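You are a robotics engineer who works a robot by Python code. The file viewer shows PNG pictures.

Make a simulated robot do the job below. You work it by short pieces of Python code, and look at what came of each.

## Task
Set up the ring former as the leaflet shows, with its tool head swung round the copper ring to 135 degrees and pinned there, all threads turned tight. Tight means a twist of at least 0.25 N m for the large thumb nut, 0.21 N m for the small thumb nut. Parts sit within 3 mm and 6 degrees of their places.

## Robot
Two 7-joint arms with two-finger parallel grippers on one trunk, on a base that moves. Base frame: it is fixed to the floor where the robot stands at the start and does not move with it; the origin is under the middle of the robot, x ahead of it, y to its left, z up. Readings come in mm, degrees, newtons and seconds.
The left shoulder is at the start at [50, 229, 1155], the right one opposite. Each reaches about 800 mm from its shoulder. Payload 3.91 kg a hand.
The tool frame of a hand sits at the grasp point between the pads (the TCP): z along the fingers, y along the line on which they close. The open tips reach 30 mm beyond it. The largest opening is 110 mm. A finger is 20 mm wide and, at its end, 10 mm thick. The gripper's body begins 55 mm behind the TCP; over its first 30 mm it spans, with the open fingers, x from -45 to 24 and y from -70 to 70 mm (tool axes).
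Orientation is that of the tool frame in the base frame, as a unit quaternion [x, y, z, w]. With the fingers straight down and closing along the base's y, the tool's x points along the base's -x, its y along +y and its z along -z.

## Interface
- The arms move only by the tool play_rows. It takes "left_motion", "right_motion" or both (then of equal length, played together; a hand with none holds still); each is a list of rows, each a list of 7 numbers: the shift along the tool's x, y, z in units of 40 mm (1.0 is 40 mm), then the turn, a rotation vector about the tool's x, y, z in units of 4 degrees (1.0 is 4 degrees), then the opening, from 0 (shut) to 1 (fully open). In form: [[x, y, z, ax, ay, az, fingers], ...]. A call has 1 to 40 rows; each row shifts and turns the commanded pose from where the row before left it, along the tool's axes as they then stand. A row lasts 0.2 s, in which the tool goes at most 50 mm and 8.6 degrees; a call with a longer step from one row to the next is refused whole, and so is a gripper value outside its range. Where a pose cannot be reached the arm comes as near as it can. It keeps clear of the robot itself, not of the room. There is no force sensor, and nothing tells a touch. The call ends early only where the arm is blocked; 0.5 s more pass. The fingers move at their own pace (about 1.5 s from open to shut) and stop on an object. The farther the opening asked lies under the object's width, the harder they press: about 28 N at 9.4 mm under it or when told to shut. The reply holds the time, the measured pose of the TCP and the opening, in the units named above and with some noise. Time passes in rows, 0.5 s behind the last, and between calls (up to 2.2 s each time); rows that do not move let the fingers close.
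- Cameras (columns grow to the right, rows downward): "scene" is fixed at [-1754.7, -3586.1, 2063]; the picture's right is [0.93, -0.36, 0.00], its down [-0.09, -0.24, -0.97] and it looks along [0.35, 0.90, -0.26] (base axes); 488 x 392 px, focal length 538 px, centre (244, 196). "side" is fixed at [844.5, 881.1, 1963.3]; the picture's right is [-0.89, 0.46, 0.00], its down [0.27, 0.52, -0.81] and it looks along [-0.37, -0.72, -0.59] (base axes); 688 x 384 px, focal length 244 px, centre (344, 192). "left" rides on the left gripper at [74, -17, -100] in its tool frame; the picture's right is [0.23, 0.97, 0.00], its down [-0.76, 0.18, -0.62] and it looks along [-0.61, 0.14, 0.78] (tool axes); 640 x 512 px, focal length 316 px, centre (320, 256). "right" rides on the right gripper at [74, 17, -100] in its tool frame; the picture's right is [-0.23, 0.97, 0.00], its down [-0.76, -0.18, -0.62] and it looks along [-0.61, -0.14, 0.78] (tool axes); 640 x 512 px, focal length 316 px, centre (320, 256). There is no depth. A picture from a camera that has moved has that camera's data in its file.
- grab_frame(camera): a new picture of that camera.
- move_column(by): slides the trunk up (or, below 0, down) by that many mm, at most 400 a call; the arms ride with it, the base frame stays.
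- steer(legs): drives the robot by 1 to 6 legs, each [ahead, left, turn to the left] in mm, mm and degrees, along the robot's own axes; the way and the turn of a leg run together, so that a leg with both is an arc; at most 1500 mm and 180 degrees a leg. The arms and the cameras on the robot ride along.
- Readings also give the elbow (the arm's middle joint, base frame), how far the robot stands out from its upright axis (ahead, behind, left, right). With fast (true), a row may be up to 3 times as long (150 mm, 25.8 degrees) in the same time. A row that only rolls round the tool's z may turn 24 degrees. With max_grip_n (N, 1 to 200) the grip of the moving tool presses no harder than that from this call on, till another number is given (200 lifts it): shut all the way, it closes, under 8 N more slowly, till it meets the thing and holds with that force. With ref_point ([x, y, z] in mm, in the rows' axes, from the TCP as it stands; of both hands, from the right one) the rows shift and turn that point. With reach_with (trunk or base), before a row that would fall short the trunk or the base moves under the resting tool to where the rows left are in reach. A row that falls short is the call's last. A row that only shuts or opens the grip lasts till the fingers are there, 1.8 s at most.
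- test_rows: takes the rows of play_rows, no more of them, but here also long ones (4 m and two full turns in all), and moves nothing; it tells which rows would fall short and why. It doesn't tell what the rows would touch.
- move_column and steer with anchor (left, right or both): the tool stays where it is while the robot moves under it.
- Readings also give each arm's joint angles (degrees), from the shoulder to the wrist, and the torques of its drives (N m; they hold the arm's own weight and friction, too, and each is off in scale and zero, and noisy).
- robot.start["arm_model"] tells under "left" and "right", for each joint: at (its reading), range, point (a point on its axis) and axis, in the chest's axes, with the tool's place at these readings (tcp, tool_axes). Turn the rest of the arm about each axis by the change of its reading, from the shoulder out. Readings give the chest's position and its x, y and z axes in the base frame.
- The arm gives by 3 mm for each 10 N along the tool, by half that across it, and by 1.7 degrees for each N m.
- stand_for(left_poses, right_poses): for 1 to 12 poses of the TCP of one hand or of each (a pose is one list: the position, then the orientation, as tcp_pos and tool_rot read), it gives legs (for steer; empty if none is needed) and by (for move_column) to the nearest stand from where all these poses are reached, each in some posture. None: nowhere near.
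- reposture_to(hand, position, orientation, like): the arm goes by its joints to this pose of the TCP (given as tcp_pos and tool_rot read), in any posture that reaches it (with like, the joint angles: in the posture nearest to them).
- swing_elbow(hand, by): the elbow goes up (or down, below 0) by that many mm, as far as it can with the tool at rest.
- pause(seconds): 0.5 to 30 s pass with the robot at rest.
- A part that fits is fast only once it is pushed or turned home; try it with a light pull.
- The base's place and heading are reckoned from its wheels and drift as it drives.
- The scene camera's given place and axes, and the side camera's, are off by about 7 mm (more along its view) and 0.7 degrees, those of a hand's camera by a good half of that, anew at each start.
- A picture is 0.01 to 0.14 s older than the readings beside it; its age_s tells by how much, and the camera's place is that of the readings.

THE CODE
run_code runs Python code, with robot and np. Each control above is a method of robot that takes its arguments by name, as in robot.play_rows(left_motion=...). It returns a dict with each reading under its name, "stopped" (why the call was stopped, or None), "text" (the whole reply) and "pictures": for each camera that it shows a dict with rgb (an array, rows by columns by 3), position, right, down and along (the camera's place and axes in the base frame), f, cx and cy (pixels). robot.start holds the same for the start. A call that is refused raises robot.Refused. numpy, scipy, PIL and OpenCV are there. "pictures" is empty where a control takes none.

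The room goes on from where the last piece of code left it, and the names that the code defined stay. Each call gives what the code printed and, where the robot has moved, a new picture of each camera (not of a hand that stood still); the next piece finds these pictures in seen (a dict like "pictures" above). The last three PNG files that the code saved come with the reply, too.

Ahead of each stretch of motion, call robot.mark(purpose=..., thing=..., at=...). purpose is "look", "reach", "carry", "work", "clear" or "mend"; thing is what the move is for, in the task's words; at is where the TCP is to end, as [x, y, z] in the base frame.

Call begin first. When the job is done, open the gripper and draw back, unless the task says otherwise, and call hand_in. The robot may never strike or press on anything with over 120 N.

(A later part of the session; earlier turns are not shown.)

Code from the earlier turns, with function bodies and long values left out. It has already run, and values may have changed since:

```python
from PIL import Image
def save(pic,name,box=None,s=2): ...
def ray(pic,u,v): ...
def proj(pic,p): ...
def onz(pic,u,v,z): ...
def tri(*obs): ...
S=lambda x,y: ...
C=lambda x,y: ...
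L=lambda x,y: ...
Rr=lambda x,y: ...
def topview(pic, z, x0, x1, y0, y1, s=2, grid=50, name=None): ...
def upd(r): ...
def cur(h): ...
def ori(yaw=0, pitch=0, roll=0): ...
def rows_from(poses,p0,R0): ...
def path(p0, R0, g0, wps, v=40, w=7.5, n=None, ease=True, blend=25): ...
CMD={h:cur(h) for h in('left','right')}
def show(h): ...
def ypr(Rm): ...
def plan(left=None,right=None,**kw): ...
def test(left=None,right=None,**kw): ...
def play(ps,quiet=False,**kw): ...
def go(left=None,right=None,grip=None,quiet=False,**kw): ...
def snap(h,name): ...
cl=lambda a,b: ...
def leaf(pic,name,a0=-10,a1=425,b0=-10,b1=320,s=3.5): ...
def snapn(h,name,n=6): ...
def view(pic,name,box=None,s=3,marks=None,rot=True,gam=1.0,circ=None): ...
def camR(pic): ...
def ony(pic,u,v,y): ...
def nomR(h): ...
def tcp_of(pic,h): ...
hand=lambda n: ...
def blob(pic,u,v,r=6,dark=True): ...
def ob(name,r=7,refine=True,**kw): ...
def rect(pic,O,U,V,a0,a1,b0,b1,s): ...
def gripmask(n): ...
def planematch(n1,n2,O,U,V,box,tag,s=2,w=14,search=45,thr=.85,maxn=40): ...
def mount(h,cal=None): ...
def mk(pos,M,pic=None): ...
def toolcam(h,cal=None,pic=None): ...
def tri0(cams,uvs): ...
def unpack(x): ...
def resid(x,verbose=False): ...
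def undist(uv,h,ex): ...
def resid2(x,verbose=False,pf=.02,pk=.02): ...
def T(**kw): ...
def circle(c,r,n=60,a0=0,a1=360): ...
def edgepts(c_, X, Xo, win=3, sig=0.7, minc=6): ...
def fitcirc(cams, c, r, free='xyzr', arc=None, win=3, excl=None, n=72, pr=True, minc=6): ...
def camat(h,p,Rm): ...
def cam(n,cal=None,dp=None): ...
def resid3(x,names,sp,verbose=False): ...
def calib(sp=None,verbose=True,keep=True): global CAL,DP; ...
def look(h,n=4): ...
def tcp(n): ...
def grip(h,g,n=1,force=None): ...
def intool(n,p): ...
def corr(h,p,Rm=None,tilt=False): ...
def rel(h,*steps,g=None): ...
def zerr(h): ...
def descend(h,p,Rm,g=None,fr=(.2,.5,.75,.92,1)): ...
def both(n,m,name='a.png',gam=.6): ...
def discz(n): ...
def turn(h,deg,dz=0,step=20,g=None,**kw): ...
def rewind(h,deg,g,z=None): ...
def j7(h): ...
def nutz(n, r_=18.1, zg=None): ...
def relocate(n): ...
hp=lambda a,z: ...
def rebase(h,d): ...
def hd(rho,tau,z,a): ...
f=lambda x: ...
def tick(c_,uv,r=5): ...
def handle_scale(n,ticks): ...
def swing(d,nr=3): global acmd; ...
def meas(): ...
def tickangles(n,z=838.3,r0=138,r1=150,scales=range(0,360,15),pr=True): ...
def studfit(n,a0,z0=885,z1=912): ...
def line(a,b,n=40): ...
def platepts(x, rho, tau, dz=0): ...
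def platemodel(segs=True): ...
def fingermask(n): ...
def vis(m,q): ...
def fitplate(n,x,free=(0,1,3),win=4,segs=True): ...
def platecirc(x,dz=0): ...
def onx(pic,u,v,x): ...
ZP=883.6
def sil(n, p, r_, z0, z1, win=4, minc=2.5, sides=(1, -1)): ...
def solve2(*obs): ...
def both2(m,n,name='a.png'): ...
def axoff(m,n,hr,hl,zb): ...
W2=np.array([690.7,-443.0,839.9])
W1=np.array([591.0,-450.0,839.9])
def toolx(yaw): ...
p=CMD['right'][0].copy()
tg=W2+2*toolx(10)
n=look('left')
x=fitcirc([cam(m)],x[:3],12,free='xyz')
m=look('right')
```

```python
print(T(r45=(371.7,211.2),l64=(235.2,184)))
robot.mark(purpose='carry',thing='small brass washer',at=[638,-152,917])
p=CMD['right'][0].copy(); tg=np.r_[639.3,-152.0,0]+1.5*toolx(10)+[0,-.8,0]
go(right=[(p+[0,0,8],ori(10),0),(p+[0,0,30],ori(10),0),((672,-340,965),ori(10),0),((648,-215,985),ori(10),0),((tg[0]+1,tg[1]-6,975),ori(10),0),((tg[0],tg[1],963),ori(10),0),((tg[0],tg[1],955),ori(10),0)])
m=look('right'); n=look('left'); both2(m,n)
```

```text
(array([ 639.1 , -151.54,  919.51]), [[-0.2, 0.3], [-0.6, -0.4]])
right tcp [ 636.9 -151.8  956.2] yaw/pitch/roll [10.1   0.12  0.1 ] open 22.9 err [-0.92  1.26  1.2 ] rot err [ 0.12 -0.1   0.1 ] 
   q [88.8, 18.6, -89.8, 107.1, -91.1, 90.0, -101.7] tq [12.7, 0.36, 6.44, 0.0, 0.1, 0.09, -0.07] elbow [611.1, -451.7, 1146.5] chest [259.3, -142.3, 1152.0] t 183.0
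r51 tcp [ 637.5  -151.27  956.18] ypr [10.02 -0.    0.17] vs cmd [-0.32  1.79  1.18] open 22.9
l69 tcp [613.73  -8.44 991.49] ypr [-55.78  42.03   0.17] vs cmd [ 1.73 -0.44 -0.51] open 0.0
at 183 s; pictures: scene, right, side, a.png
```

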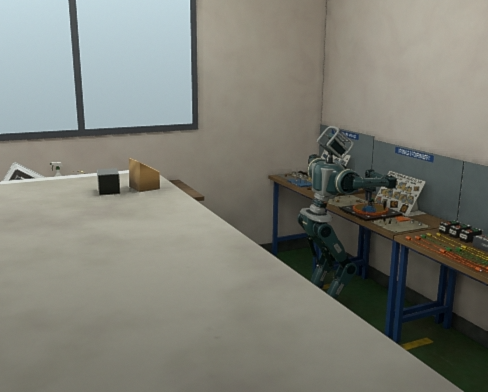

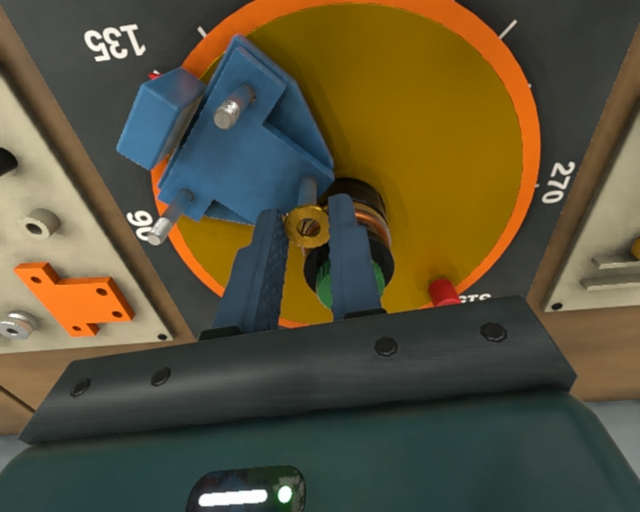

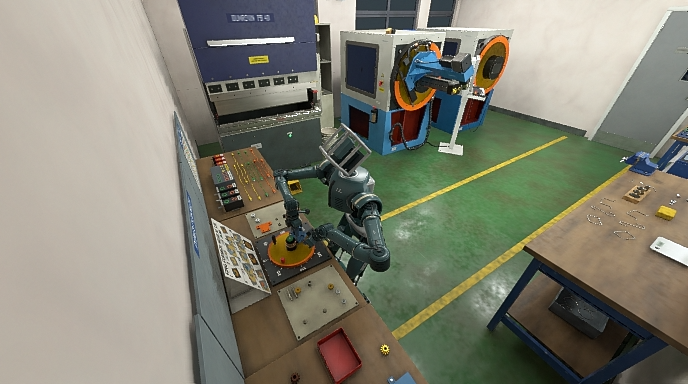

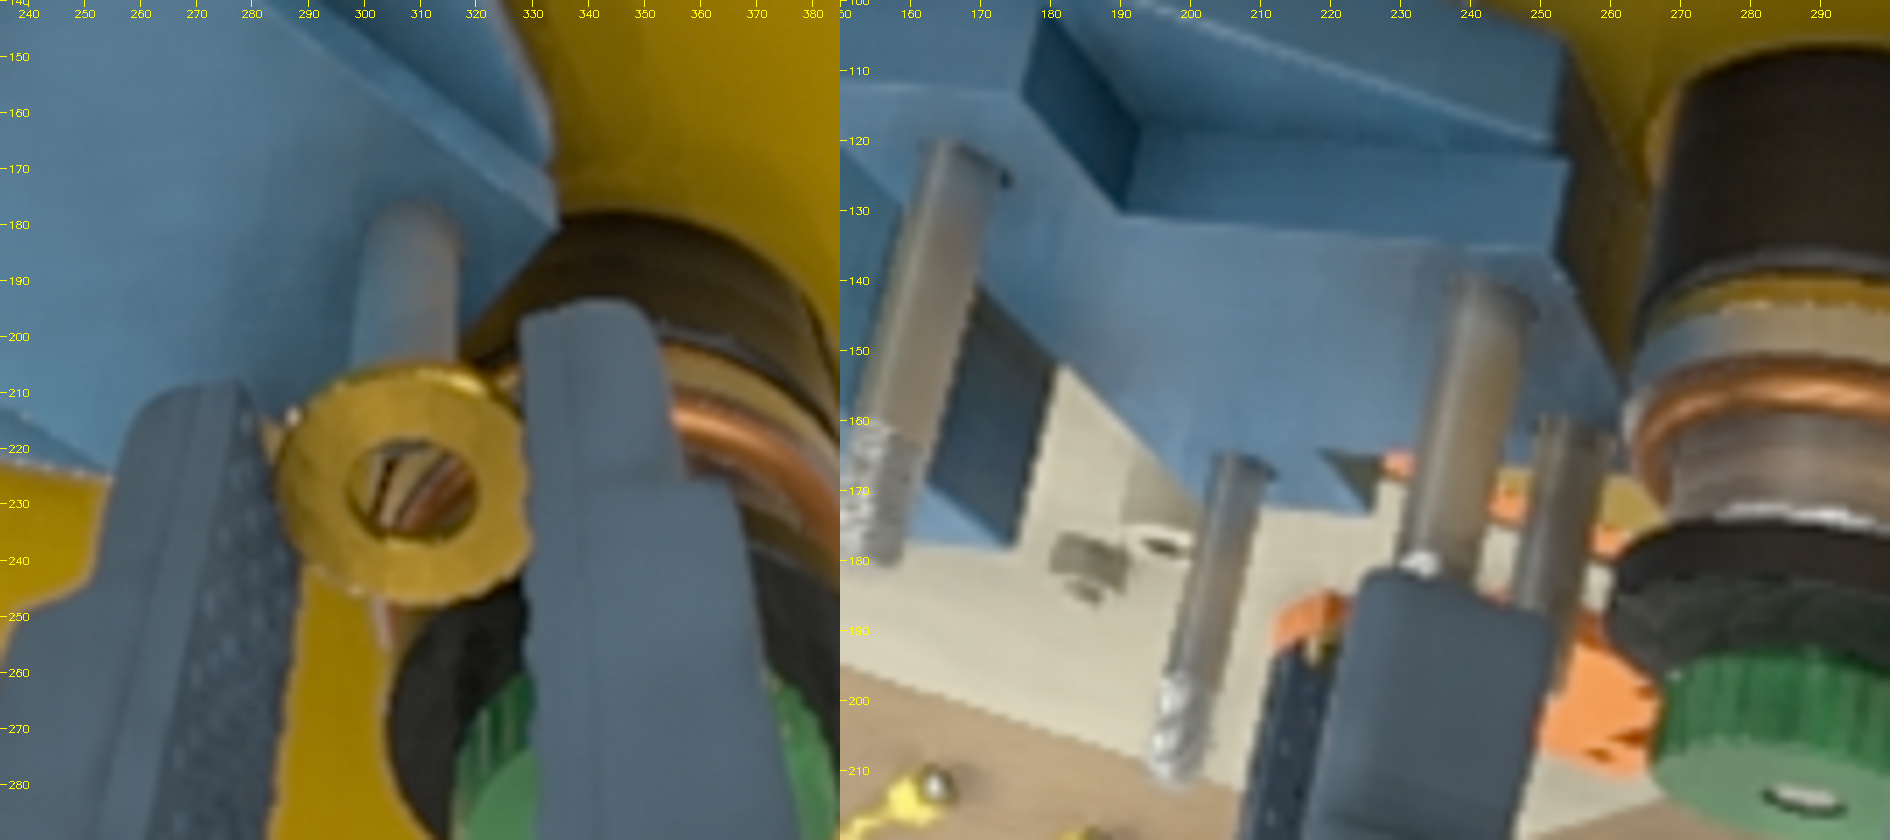

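```python
def held(m,zt,r,win=2.5,free='xy',arc=[(-5,55),(175,55)],x0=(0,0)):
    p,Rm=tcp(m); c=p+Rm.apply([x0[0],x0[1],zt]); x=fitcirc([cam(m)],c,r,free=free,arc=arc,win=win); print('   in tool',intool(m,x[:3])); return x
w=held('r51',25,12,x0=(-1.3,0)); w=held('r51',25,12,x0=(-1.3,0),arc=[(0,110)]);wi=held('r51',25,5.5,x0=(-1.3,0),arc=[(180,70)],free='xyr')
o=sil('r51',w[:2],5,886,910,win=4); print(o)
for zz in [(885,895),(895,905),(903,912)]: print(zz,sil('r51',w[:2],5,*zz,win=4), sil('l68',(639.3,-152),5,*zz,win=3))
hb=fitcirc([cam('r51')],[639.3,-152,ZP],5.3,free='xy',arc=[(180,70)],win=3)
view(cam('r51'),'a.png',(280,165,340,255),11,gam=.8,circ=[circle(w[:3],12,36),circle(hb[:3],5.3,24),circle(np.r_[w[:2],919.6],4,24)])
```

```text
circle [ 639.6  -150.74  931.18] d 24.00 n 34 in 20 mad 0.27
   in tool [-2.16  0.08 25.  ]
   circle [ 639.56 -150.7   931.18] d 24.00 n 32 in 24 mad 0.26
   in tool [-2.13  0.13 25.  ]
   circle [ 639.92 -151.13  931.18] d 12.08 n 28 in 28 mad 0.11
   in tool [-2.4  -0.36 25.  ]
(np.float64(-1.7493340623940183), array([0.11, 0.99]), array([-1.68, -1.82]))
(885, 895) (np.float64(-1.7140312249408098), array([0.11, 0.99]), array([-1.7 , -1.73])) (np.float64(0.8777655060895447), array([0.91, 0.42]), array([-0.14,  1.89]))
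(895, 905) (np.float64(-1.7857309545774314), array([0.11, 0.99]), array([-1.72, -1.85])) (np.float64(0.8442421941187555), array([0.91, 0.42]), array([-0.21,  1.9 ]))
(903, 912) (np.float64(-1.6838807043821131), array([0.11, 0.99]), array([-1.53, -1.84])) (np.float64(0.488199078168511), array([0.91, 0.42]), array([-0.05,  1.03]))
   circle [ 640.96 -152.96  883.6 ] d 10.60 n 28 in 20 mad 0.25
at 183 s; pictures: a.png
```

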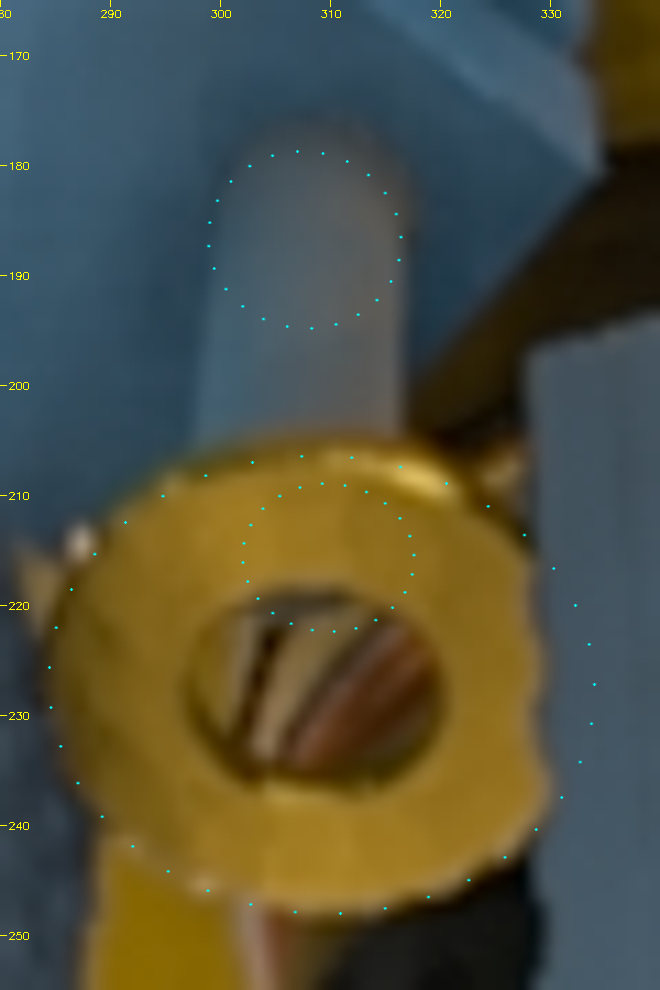

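```python
descend('right',CMD['right'][0]+[-.4,-1.5,-6],ori(10),fr=(.45,.85,1))
m=look('right'); n=look('left')
w=held(m,25,12,x0=(-2,0),arc=[(0,110)]); print(sil(m,w[:2],5,886,905,win=4))
a=view(cam(m),None,(275,175,345,255),11,gam=.8,circ=[circle(w[:3],12,36),circle(np.r_[w[:2],919.6],4,24)]);b=view(cam(n),None,(205,140,275,220),11,gam=.7);Image.fromarray(np.hstack([a,b])).save('a.png')
```

```text
right tcp [ 638.3 -153.4  951.1] yaw/pitch/roll [10.1   0.12  0.1 ] open 22.9 err [0.88 1.16 2.1 ] rot err [ 0.12 -0.1   0.1 ] 
   q [88.1, 19.1, -90.4, 107.4, -91.9, 89.4, -101.8] tq [12.87, -0.34, 6.45, -0.23, 0.06, 0.04, -0.06] elbow [609.0, -455.2, 1142.1] chest [259.3, -142.4, 1152.0] t 183.9
r52 tcp [ 637.82 -153.86  950.15] ypr [10.08  0.05  0.12] vs cmd [0.4  0.7  1.15] open 22.9
l70 tcp [613.8   -8.43 991.48] ypr [-55.76  42.03   0.16] vs cmd [ 1.8  -0.43 -0.52] open 0.0
   circle [ 639.98 -153.25  925.15] d 24.00 n 33 in 27 mad 0.24
   in tool [-2.21  0.17 25.  ]
(np.float64(1.1703689858177169), array([0.11, 0.99]), array([1.36, 0.98]))
at 184 s; pictures: scene, right, side, a.png
```

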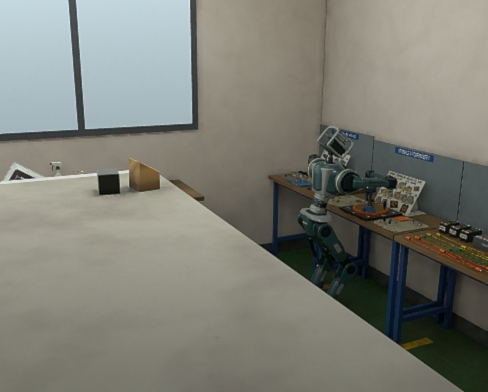

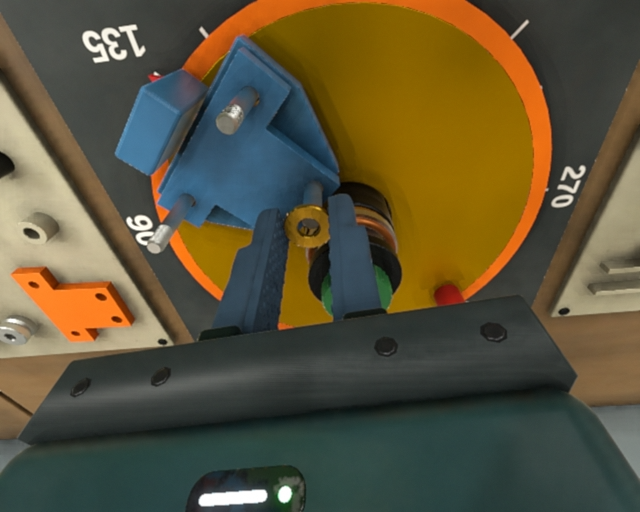

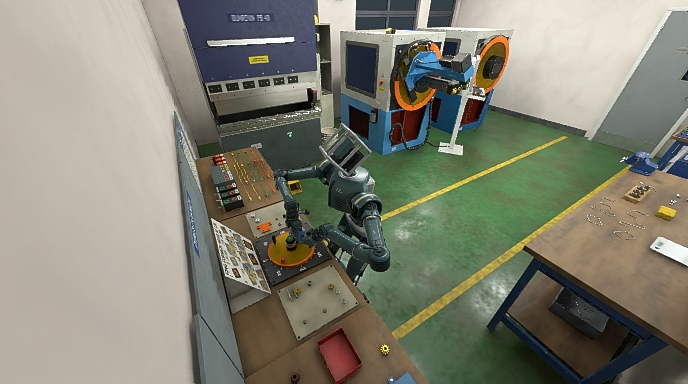

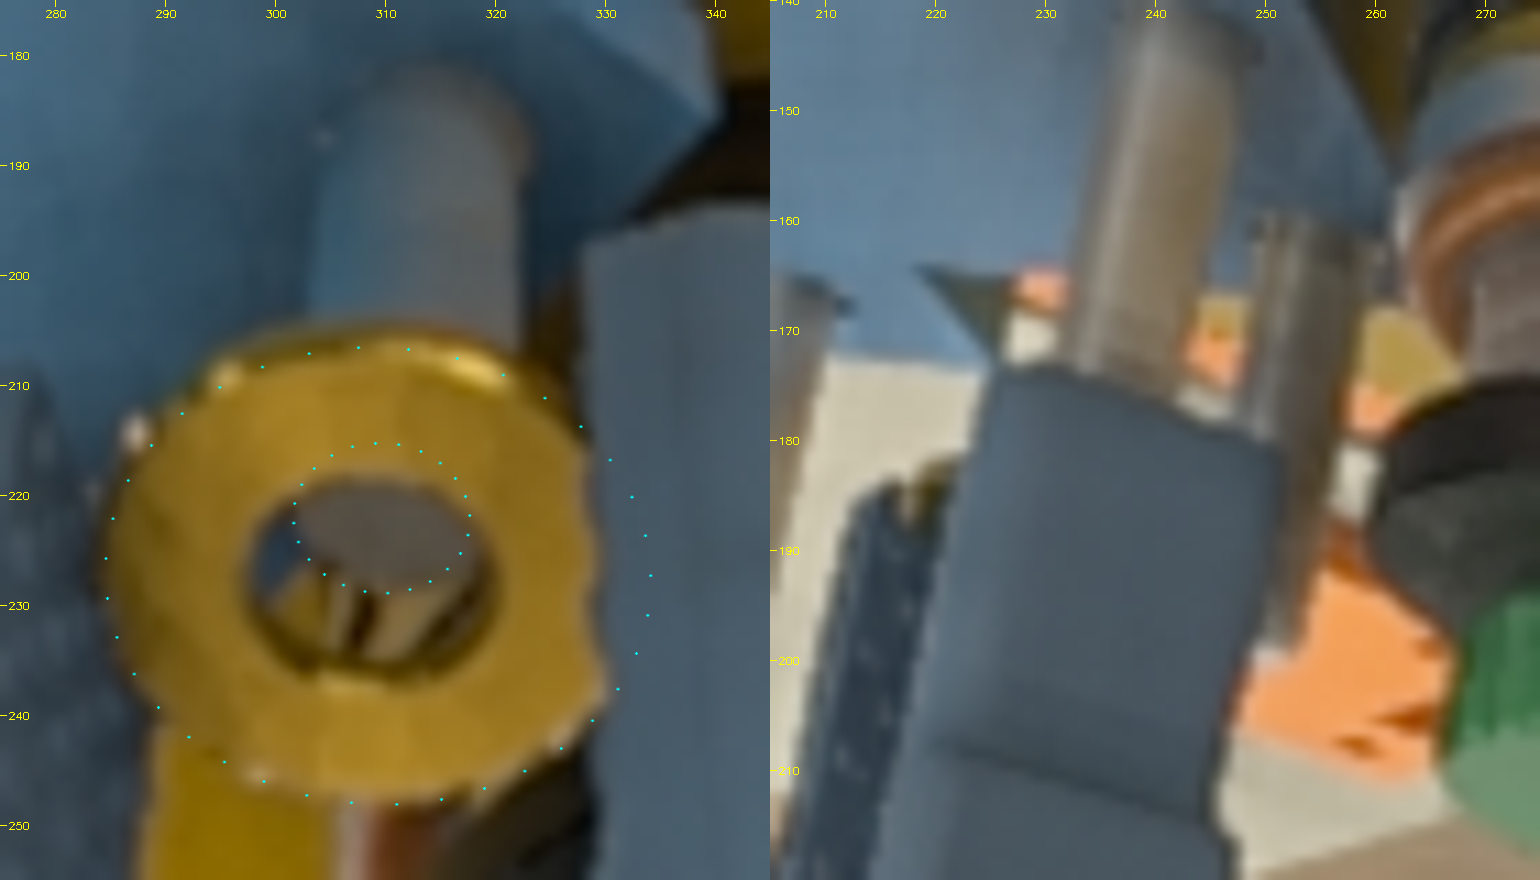

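```python
play({'right':rel('right',(0,.7,-1.5),(0,0,-2),(0,0,-2.5),(0,0,-2.5))})
m=look('right'); n=look('left')
a=view(cam(m),None,(275,175,345,255),11,gam=.8);b=view(cam(n),None,(205,140,275,220),11,gam=.7);Image.fromarray(np.hstack([a,b])).save('a.png')
```

```text
right tcp [ 638.3 -152.1  941.5] yaw/pitch/roll [10.1   0.12  0.1 ] open 22.9 err [0.88 1.76 1.  ] rot err [ 0.12 -0.1   0.1 ] 
   q [87.3, 18.9, -91.1, 107.1, -92.9, 88.8, -101.9] tq [12.18, 0.37, 6.09, 0.35, -0.05, -0.05, -0.01] elbow [607.9, -454.1, 1136.4] chest [259.3, -142.4, 1152.0] t 185.1
r53 tcp [ 638.11 -152.18  941.1 ] ypr [10.15 -0.07  0.07] vs cmd [0.69 1.68 0.6 ] open 22.9
l71 tcp [613.79  -8.43 991.55] ypr [-55.77  42.03   0.17] vs cmd [ 1.79 -0.43 -0.45] open 0.0
at 185 s; pictures: scene, right, side, a.png
```

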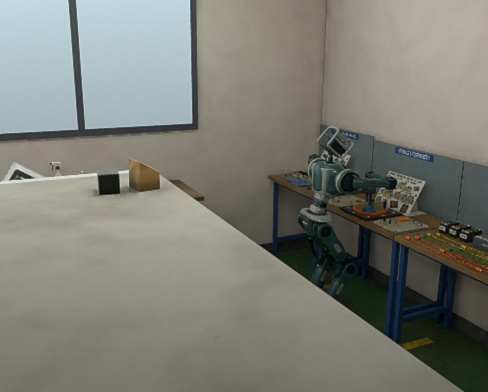

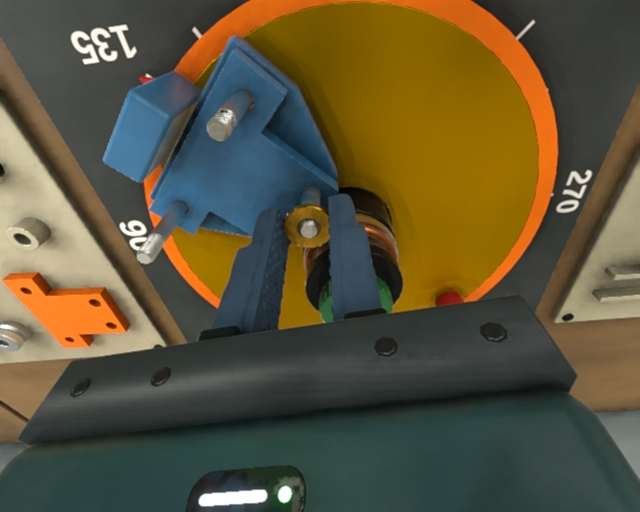

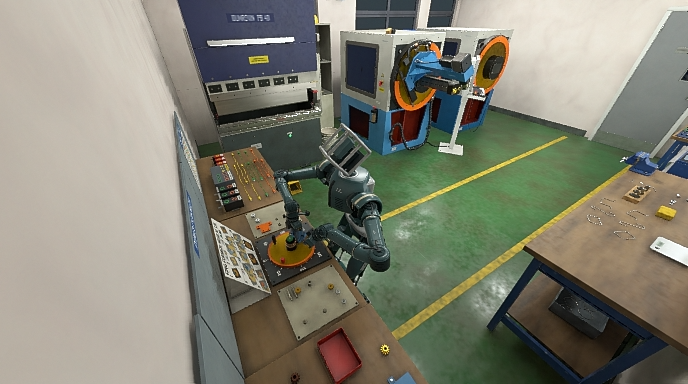

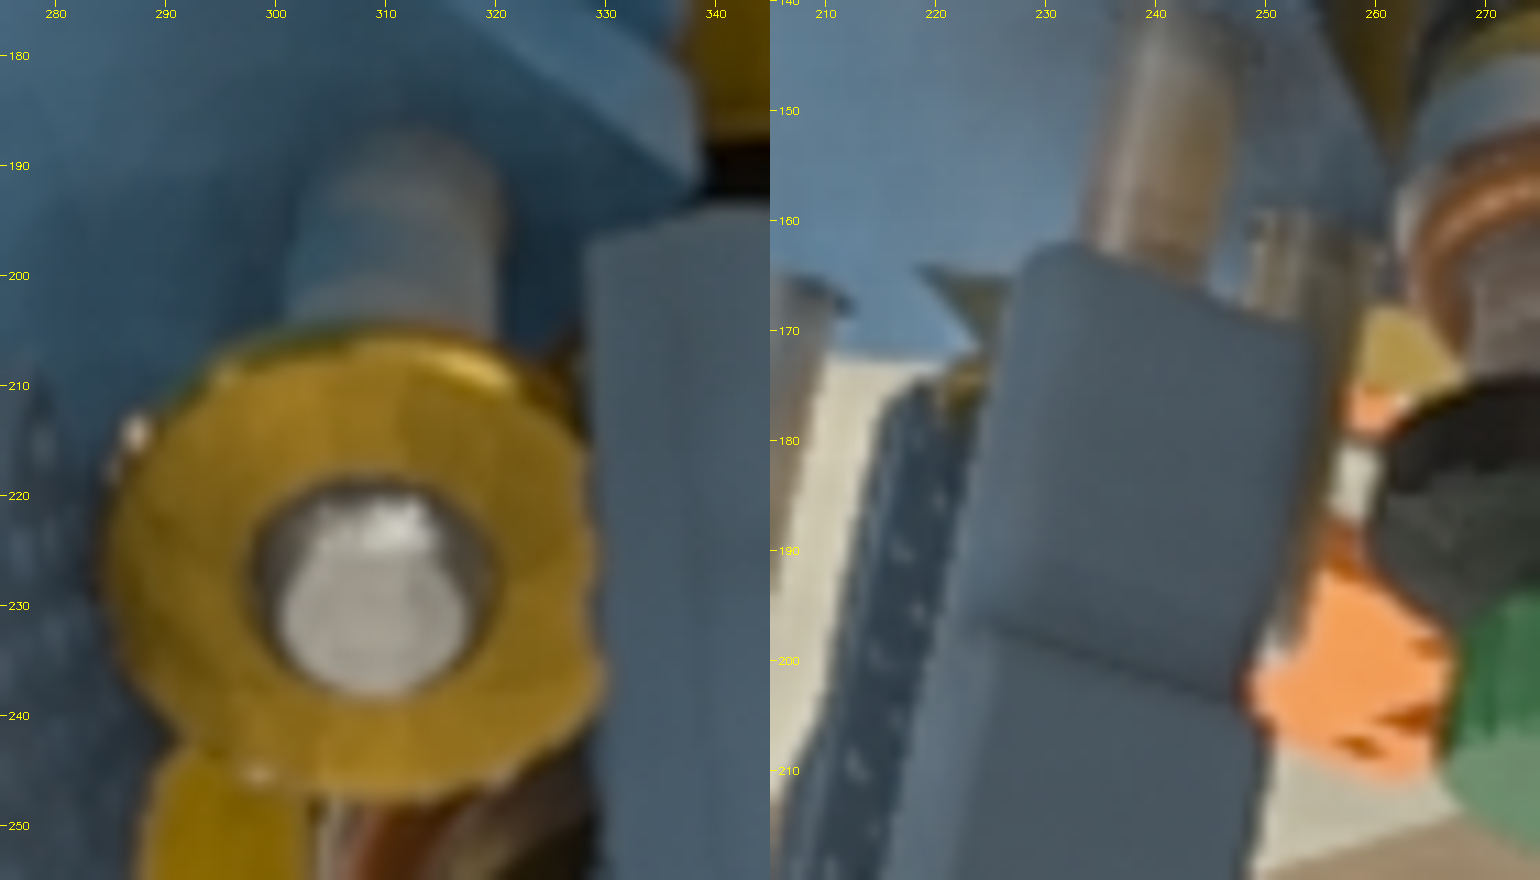

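```python
descend('right',CMD['right'][0]+[0,.3,-25.5],ori(10),fr=(.15,.4,.65,.85,.96,1))
m=look('right'); n=look('left')
a=view(cam(m),None,(265,175,355,265),9,gam=.8);b=view(cam(n),None,(200,115,290,205),9,gam=.7);Image.fromarray(np.hstack([a,b])).save('a.png')
```

```text
right tcp [ 637.8 -153.4  915.3] yaw/pitch/roll [10.1   0.12  0.1 ] open 22.9 err [0.38 0.16 0.3 ] rot err [ 0.12 -0.1   0.1 ] 
   q [84.9, 18.8, -93.2, 106.5, -95.9, 86.6, -102.1] tq [12.33, -0.44, 6.2, 0.26, -0.01, 0.01, -0.03] elbow [607.5, -453.9, 1125.5] chest [259.3, -142.4, 1152.0] t 186.6
r54 tcp [ 637.85 -153.07  915.01] ypr [10.13 -0.05  0.21] vs cmd [0.42 0.49 0.01] open 22.9
l72 tcp [613.79  -8.43 991.49] ypr [-55.77  42.04   0.17] vs cmd [ 1.79 -0.43 -0.51] open 0.0
at 187 s; pictures: scene, right, side, a.png
```

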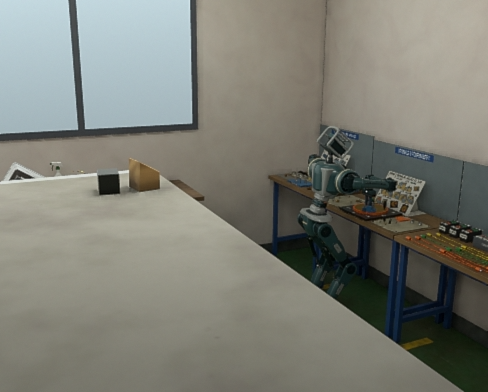

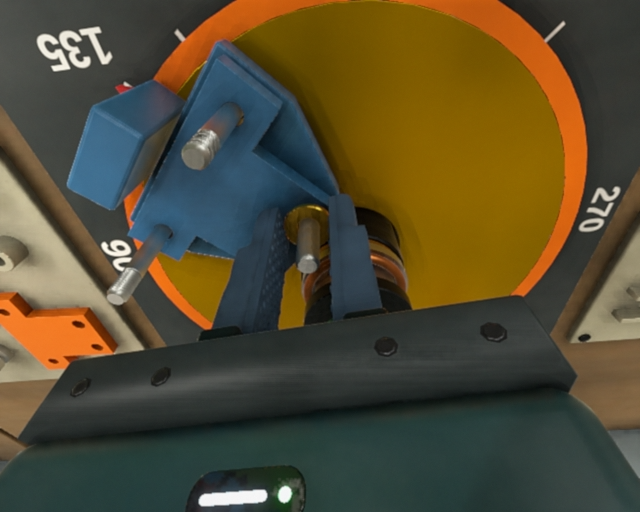

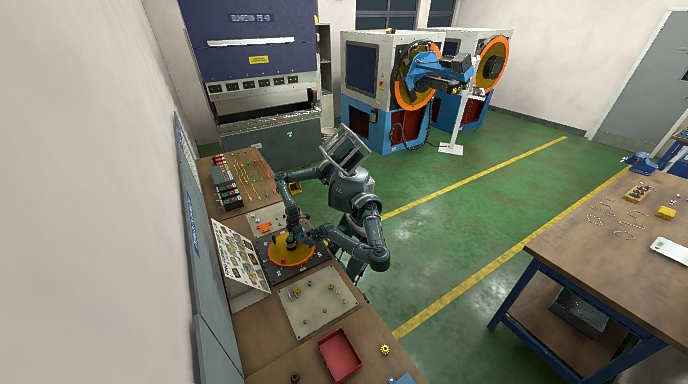

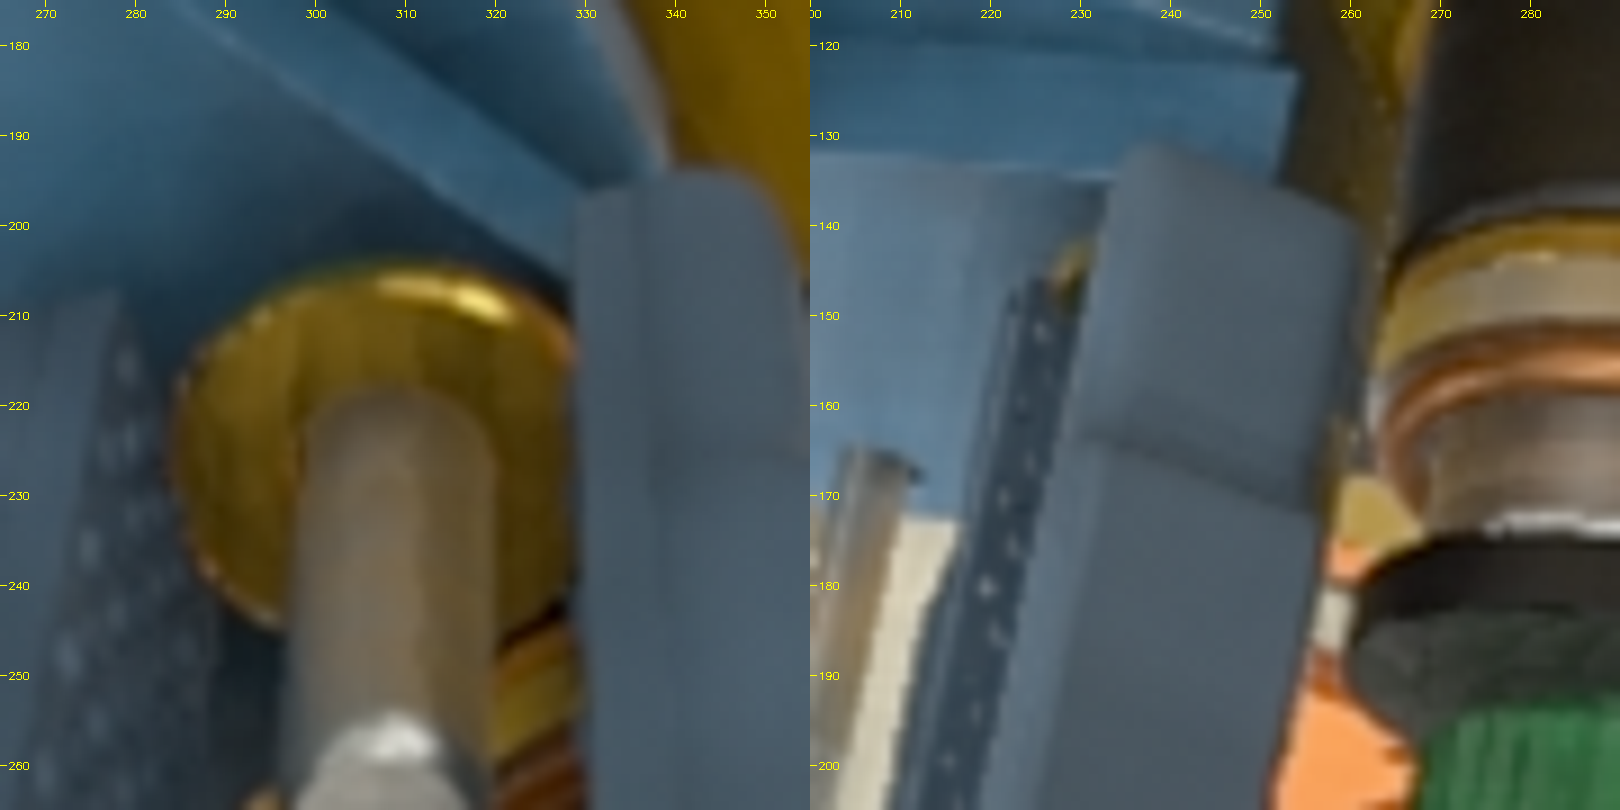

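```python
robot.mark(purpose='clear',thing='small brass washer',at=[637.5,-153.5,975])
p=CMD['right'][0].copy()
play({'right':[(p,ori(10),.275)]},quiet=True)
Y=-50; tg=W1-1.5*toolx(Y)+[-.4,-1.2,0]
robot.mark(purpose='reach',thing='second small brass washer',at=[tg[0],tg[1],864.7])
go(right=[(p+[0,0,14],ori(10),.275),(p+[0,0,48],ori(10),.275),((634,-175,985),ori(6),.3),((606,-340,968),ori(-28),.33),((tg[0]+1,tg[1]+10,912),ori(Y+2),.33),((tg[0],tg[1],890),ori(Y),.33),((tg[0],tg[1],882),ori(Y),.33)])
m=look('right'); n=look('left'); 
x=fitcirc([cam(m)],W1,12,free='xyr'); print(intool(m,x[:3]))
x=fitcirc([cam(m)],x[:3],12,free='xyz'); print(intool(m,x[:3]))
both2(m,n)
```

```text
right tcp [ 591.4 -451.8  881.5] yaw/pitch/roll [-49.9   -0.26   0.01] open 35.9 err [-0.16  0.55 -0.5 ] rot err [0.2  0.16 0.1 ] 
   q [76.4, 77.4, -93.1, 127.4, -102.1, 79.0, -78.9] tq [7.54, 1.27, 5.4, 1.18, -0.01, 0.14, -0.01] elbow [394.3, -668.5, 1131.8] chest [260.5, -141.5, 1155.6] t 190.0
r55 tcp [ 591.74 -452.09  881.28] ypr [-49.86  -0.29  -0.05] vs cmd [ 0.18  0.25 -0.72] open 35.9
l73 tcp [613.9   -8.33 991.55] ypr [-55.77  42.04   0.17] vs cmd [ 1.9  -0.33 -0.45] open 0.0
   circle [ 591.11 -450.09  839.9 ] d 24.16 n 66 in 51 mad 0.16
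[ 1.73  0.85 41.39]
   circle [ 590.9  -449.61  840.85] d 24.00 n 66 in 51 mad 0.16
[ 2.24  1.   40.43]
at 190 s; pictures: scene, right, side, a.png
```

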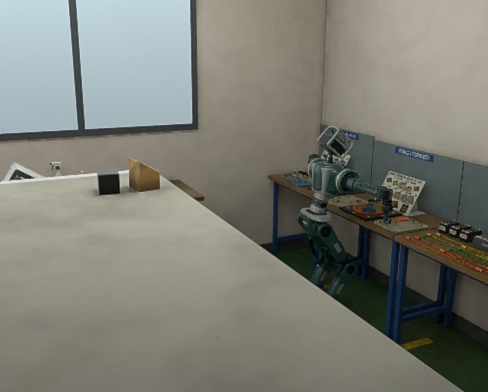

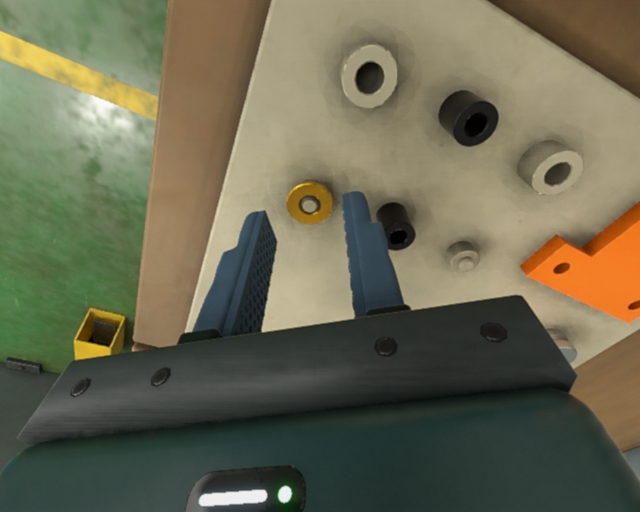

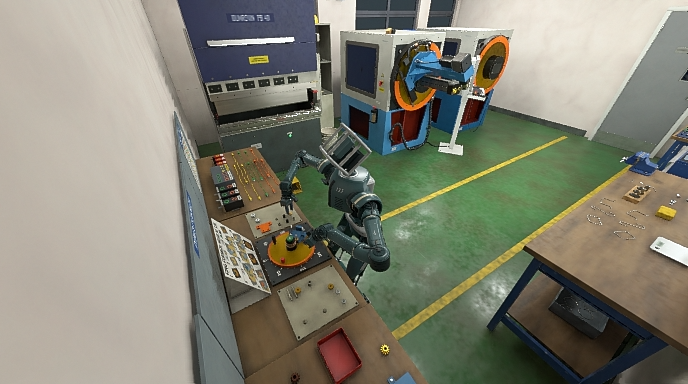

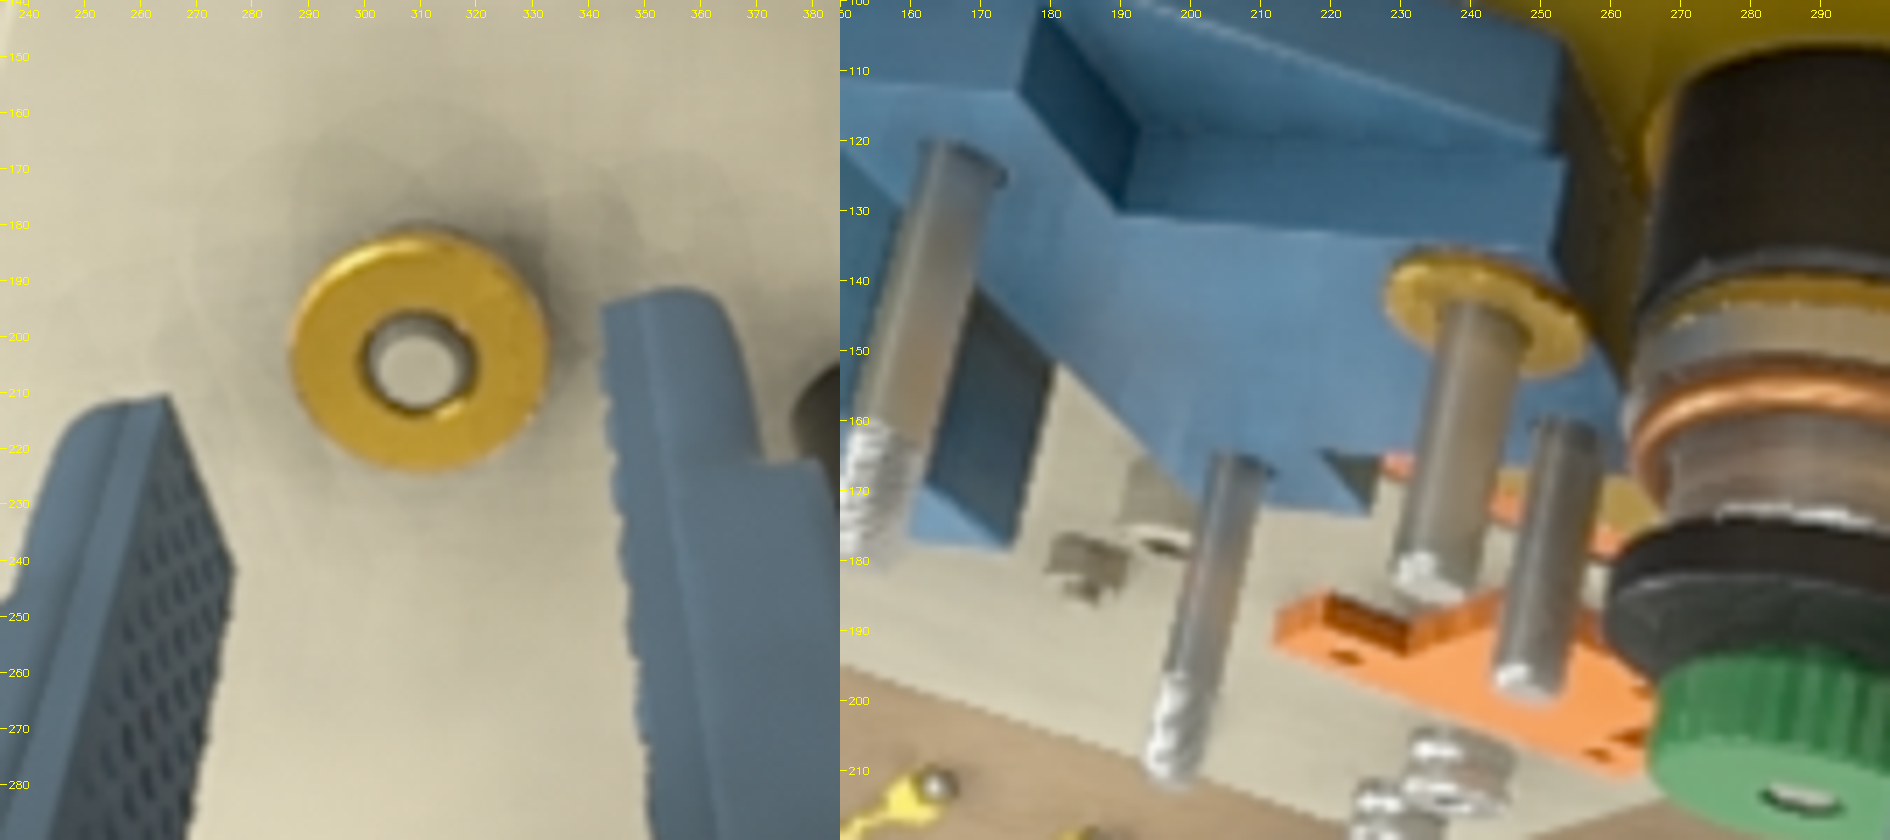

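```python
descend('right',CMD['right'][0]+ori(Y).apply([0,.6,16.3]),ori(Y),fr=(.35,.7,.92,1))
m=look('right')
x=fitcirc([cam(m)],W1,12,free='xy'); x=fitcirc([cam(m)],x[:3],12,free='xyz'); q=intool(m,x[:3]); print(q)
if abs(q[1])<1.3 and abs(q[0]-1.5)<2 and 22.5<q[2]<26.2:
    grip('right',0); m=look('right')
view(cam(m),'a.png',(260,170,360,270),9,gam=.8)
```

```text
right tcp [ 592.8 -451.4  865.7] yaw/pitch/roll [-49.9   -0.16  -0.2 ] open 35.9 err [0.78 0.56 0.  ] rot err [-0.01  0.26  0.1 ] 
   q [74.5, 76.4, -94.0, 126.4, -104.3, 77.0, -78.5] tq [7.05, 1.74, 5.14, 0.97, 0.01, 0.01, -0.02] elbow [400.1, -669.3, 1129.8] chest [260.4, -141.6, 1155.6] t 191.2
r56 tcp [ 593.22 -451.08  866.31] ypr [-49.85  -0.15  -0.04] vs cmd [1.2  0.88 0.61] open 35.9
   circle [ 591.74 -450.66  839.9 ] d 24.00 n 62 in 52 mad 0.23
   circle [ 591.57 -450.07  840.8 ] d 24.00 n 65 in 49 mad 0.15
[ 1.77 -0.6  25.51]
right tcp [ 592.8 -451.4  865.6] yaw/pitch/roll [-50.31  -0.21  -0.1 ] open 23.1 err [ 0.78  0.56 -0.1 ] rot err [ 0.1   0.21 -0.31] 
   q [74.5, 76.4, -94.0, 126.3, -104.3, 77.0, -78.0] tq [7.32, 2.02, 5.21, 1.11, 0.04, 0.04, -0.04] elbow [400.1, -669.3, 1129.8] chest [260.4, -141.6, 1155.6] t 192.0
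r57 tcp [ 592.9  -451.16  865.74] ypr [-50.38  -0.21  -0.11] vs cmd [0.88 0.8  0.04] open 23.1
at 192 s; pictures: scene, right, side, a.png
```

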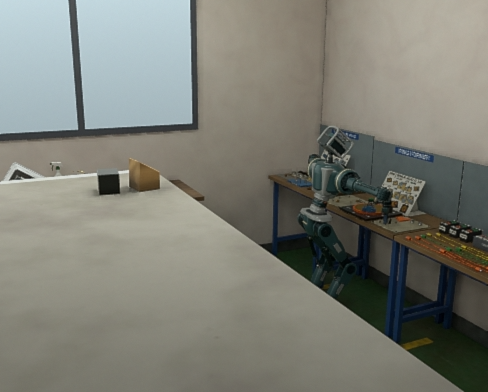

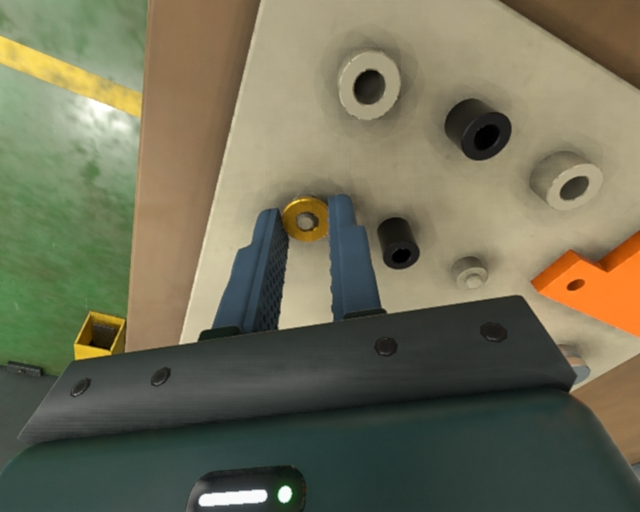

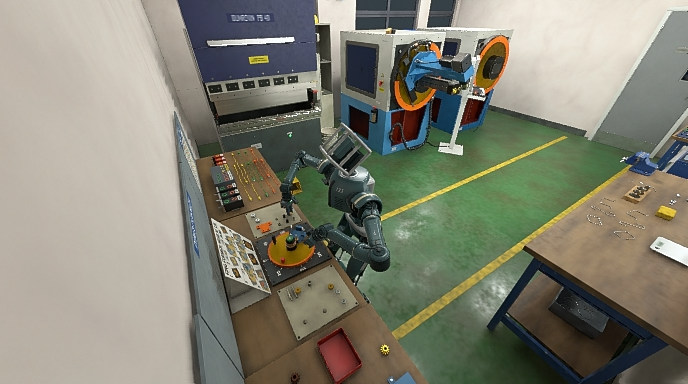

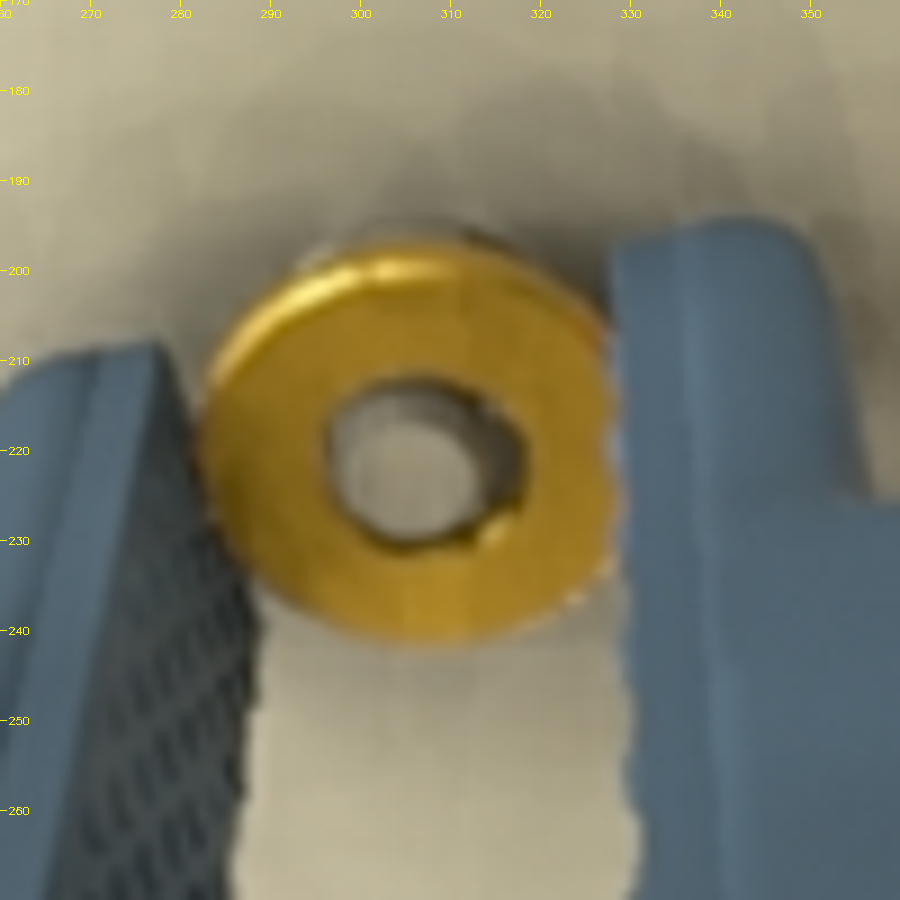

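```python
robot.mark(purpose='carry',thing='second small brass washer',at=[664,-175,918])
Y2=-98; p=CMD['right'][0].copy(); tg=np.r_[664.2,-173.4,0]-1.5*toolx(Y2)+[-.2,-1.0,0]
go(right=[(p+[0,0,8],ori(Y),0),(p+[0,0,32],ori(Y),0),((622,-345,965),ori(-70),0),((657,-225,985),ori(-92),0),((tg[0]-1,tg[1]-6,974),ori(Y2),0),((tg[0],tg[1],960),ori(Y2),0),((tg[0],tg[1],951.5),ori(Y2),0)])
m=look('right'); n=look('left')
w=held(m,25.3,12,x0=(1.5,0),arc=[(0,110)]); print(sil(m,w[:2],5,888,905,win=4))
a=view(cam(m),None,(270,170,345,250),11,gam=.8,circ=[circle(w[:3],12,36),circle(np.r_[w[:2],919.6],4,24)]);b=view(cam(n),None,(210,150,285,230),11,gam=.7);Image.fromarray(np.hstack([a,b])).save('a.png')
```

```text
right tcp [ 663.2 -175.1  951.8] yaw/pitch/roll [-97.7   -0.23  -0.26] open 23.1 err [-0.59  0.79  0.3 ] rot err [0.26 0.23 0.3 ] 
   q [87.0, 22.3, -89.4, 104.4, -92.6, 90.0, -0.1] tq [12.88, 0.33, 6.53, 0.34, 0.03, 0.02, -0.09] elbow [604.0, -470.5, 1142.5] chest [258.5, -142.6, 1156.7] t 194.6
r58 tcp [ 663.58 -174.8   952.01] ypr [-97.84  -0.16  -0.15] vs cmd [-0.21  1.09  0.51] open 23.1
l74 tcp [613.73  -8.39 991.49] ypr [-55.78  42.04   0.17] vs cmd [ 1.73 -0.39 -0.51] open 0.0
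   circle [ 663.95 -173.09  926.72] d 24.00 n 34 in 28 mad 0.25
   in tool [ 1.67  0.2  25.3 ]
(np.float64(-0.2294829766956297), array([ 0.9 , -0.43]), array([-0.11, -0.35]))
at 195 s; pictures: scene, right, side, a.png
```

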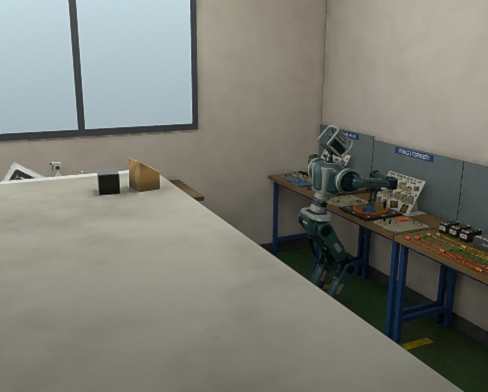

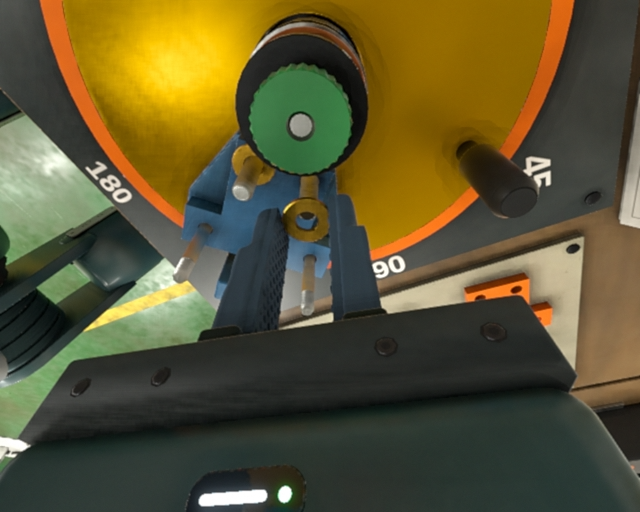

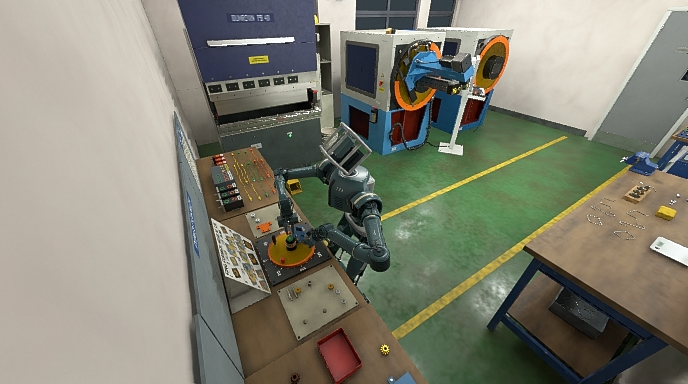

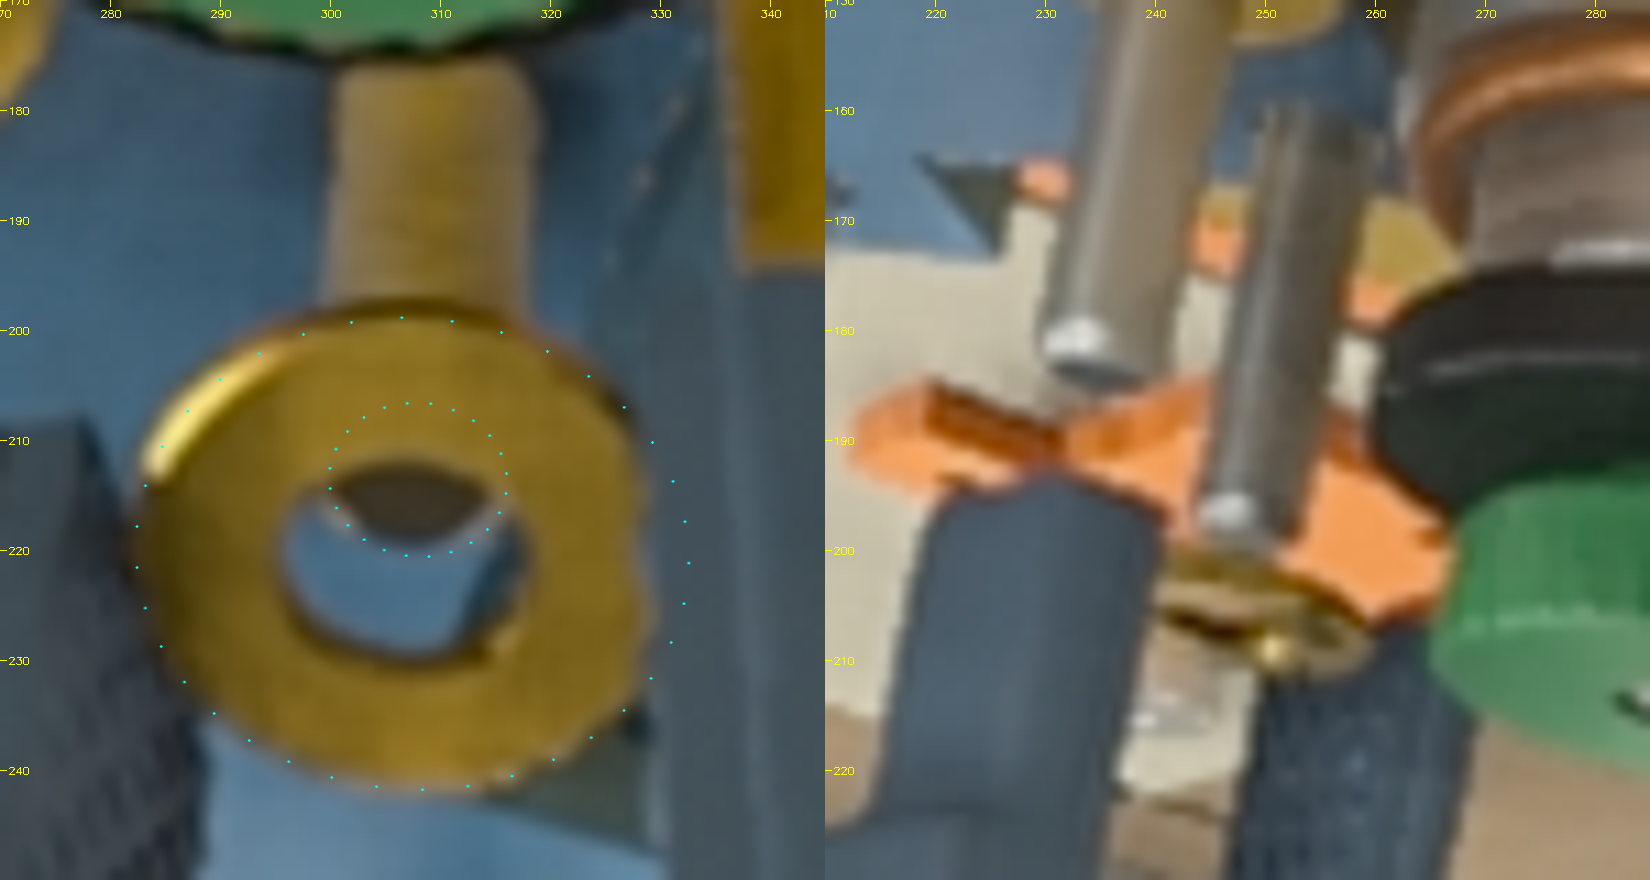

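```python
play({'right':rel('right',(0,.3,-2.5),(0,0,-2.5),(0,0,-2.5),(0,0,-2.5))})
m=look('right'); n=look('left')
a=view(cam(m),None,(270,170,345,250),11,gam=.8);b=view(cam(n),None,(210,150,285,230),11,gam=.7);Image.fromarray(np.hstack([a,b])).save('a.png')
```

```text
right tcp [ 663.9 -175.5  942. ] yaw/pitch/roll [-98.35  -0.06  -0.25] open 23.1 err [0.11 0.09 0.5 ] rot err [ 0.1   0.24 -0.35] 
   q [86.0, 22.3, -90.1, 104.2, -93.8, 89.2, 0.3] tq [12.94, -0.51, 6.35, 0.12, -0.03, -0.04, -0.05] elbow [605.2, -468.5, 1137.1] chest [258.5, -142.7, 1156.7] t 195.6
r59 tcp [ 664.33 -175.64  942.25] ypr [-98.29  -0.1   -0.15] vs cmd [ 0.54 -0.05  0.75] open 23.1
l75 tcp [613.8   -8.39 991.49] ypr [-55.76  42.04   0.17] vs cmd [ 1.8  -0.39 -0.51] open 0.0
at 196 s; pictures: scene, right, side, a.png
```

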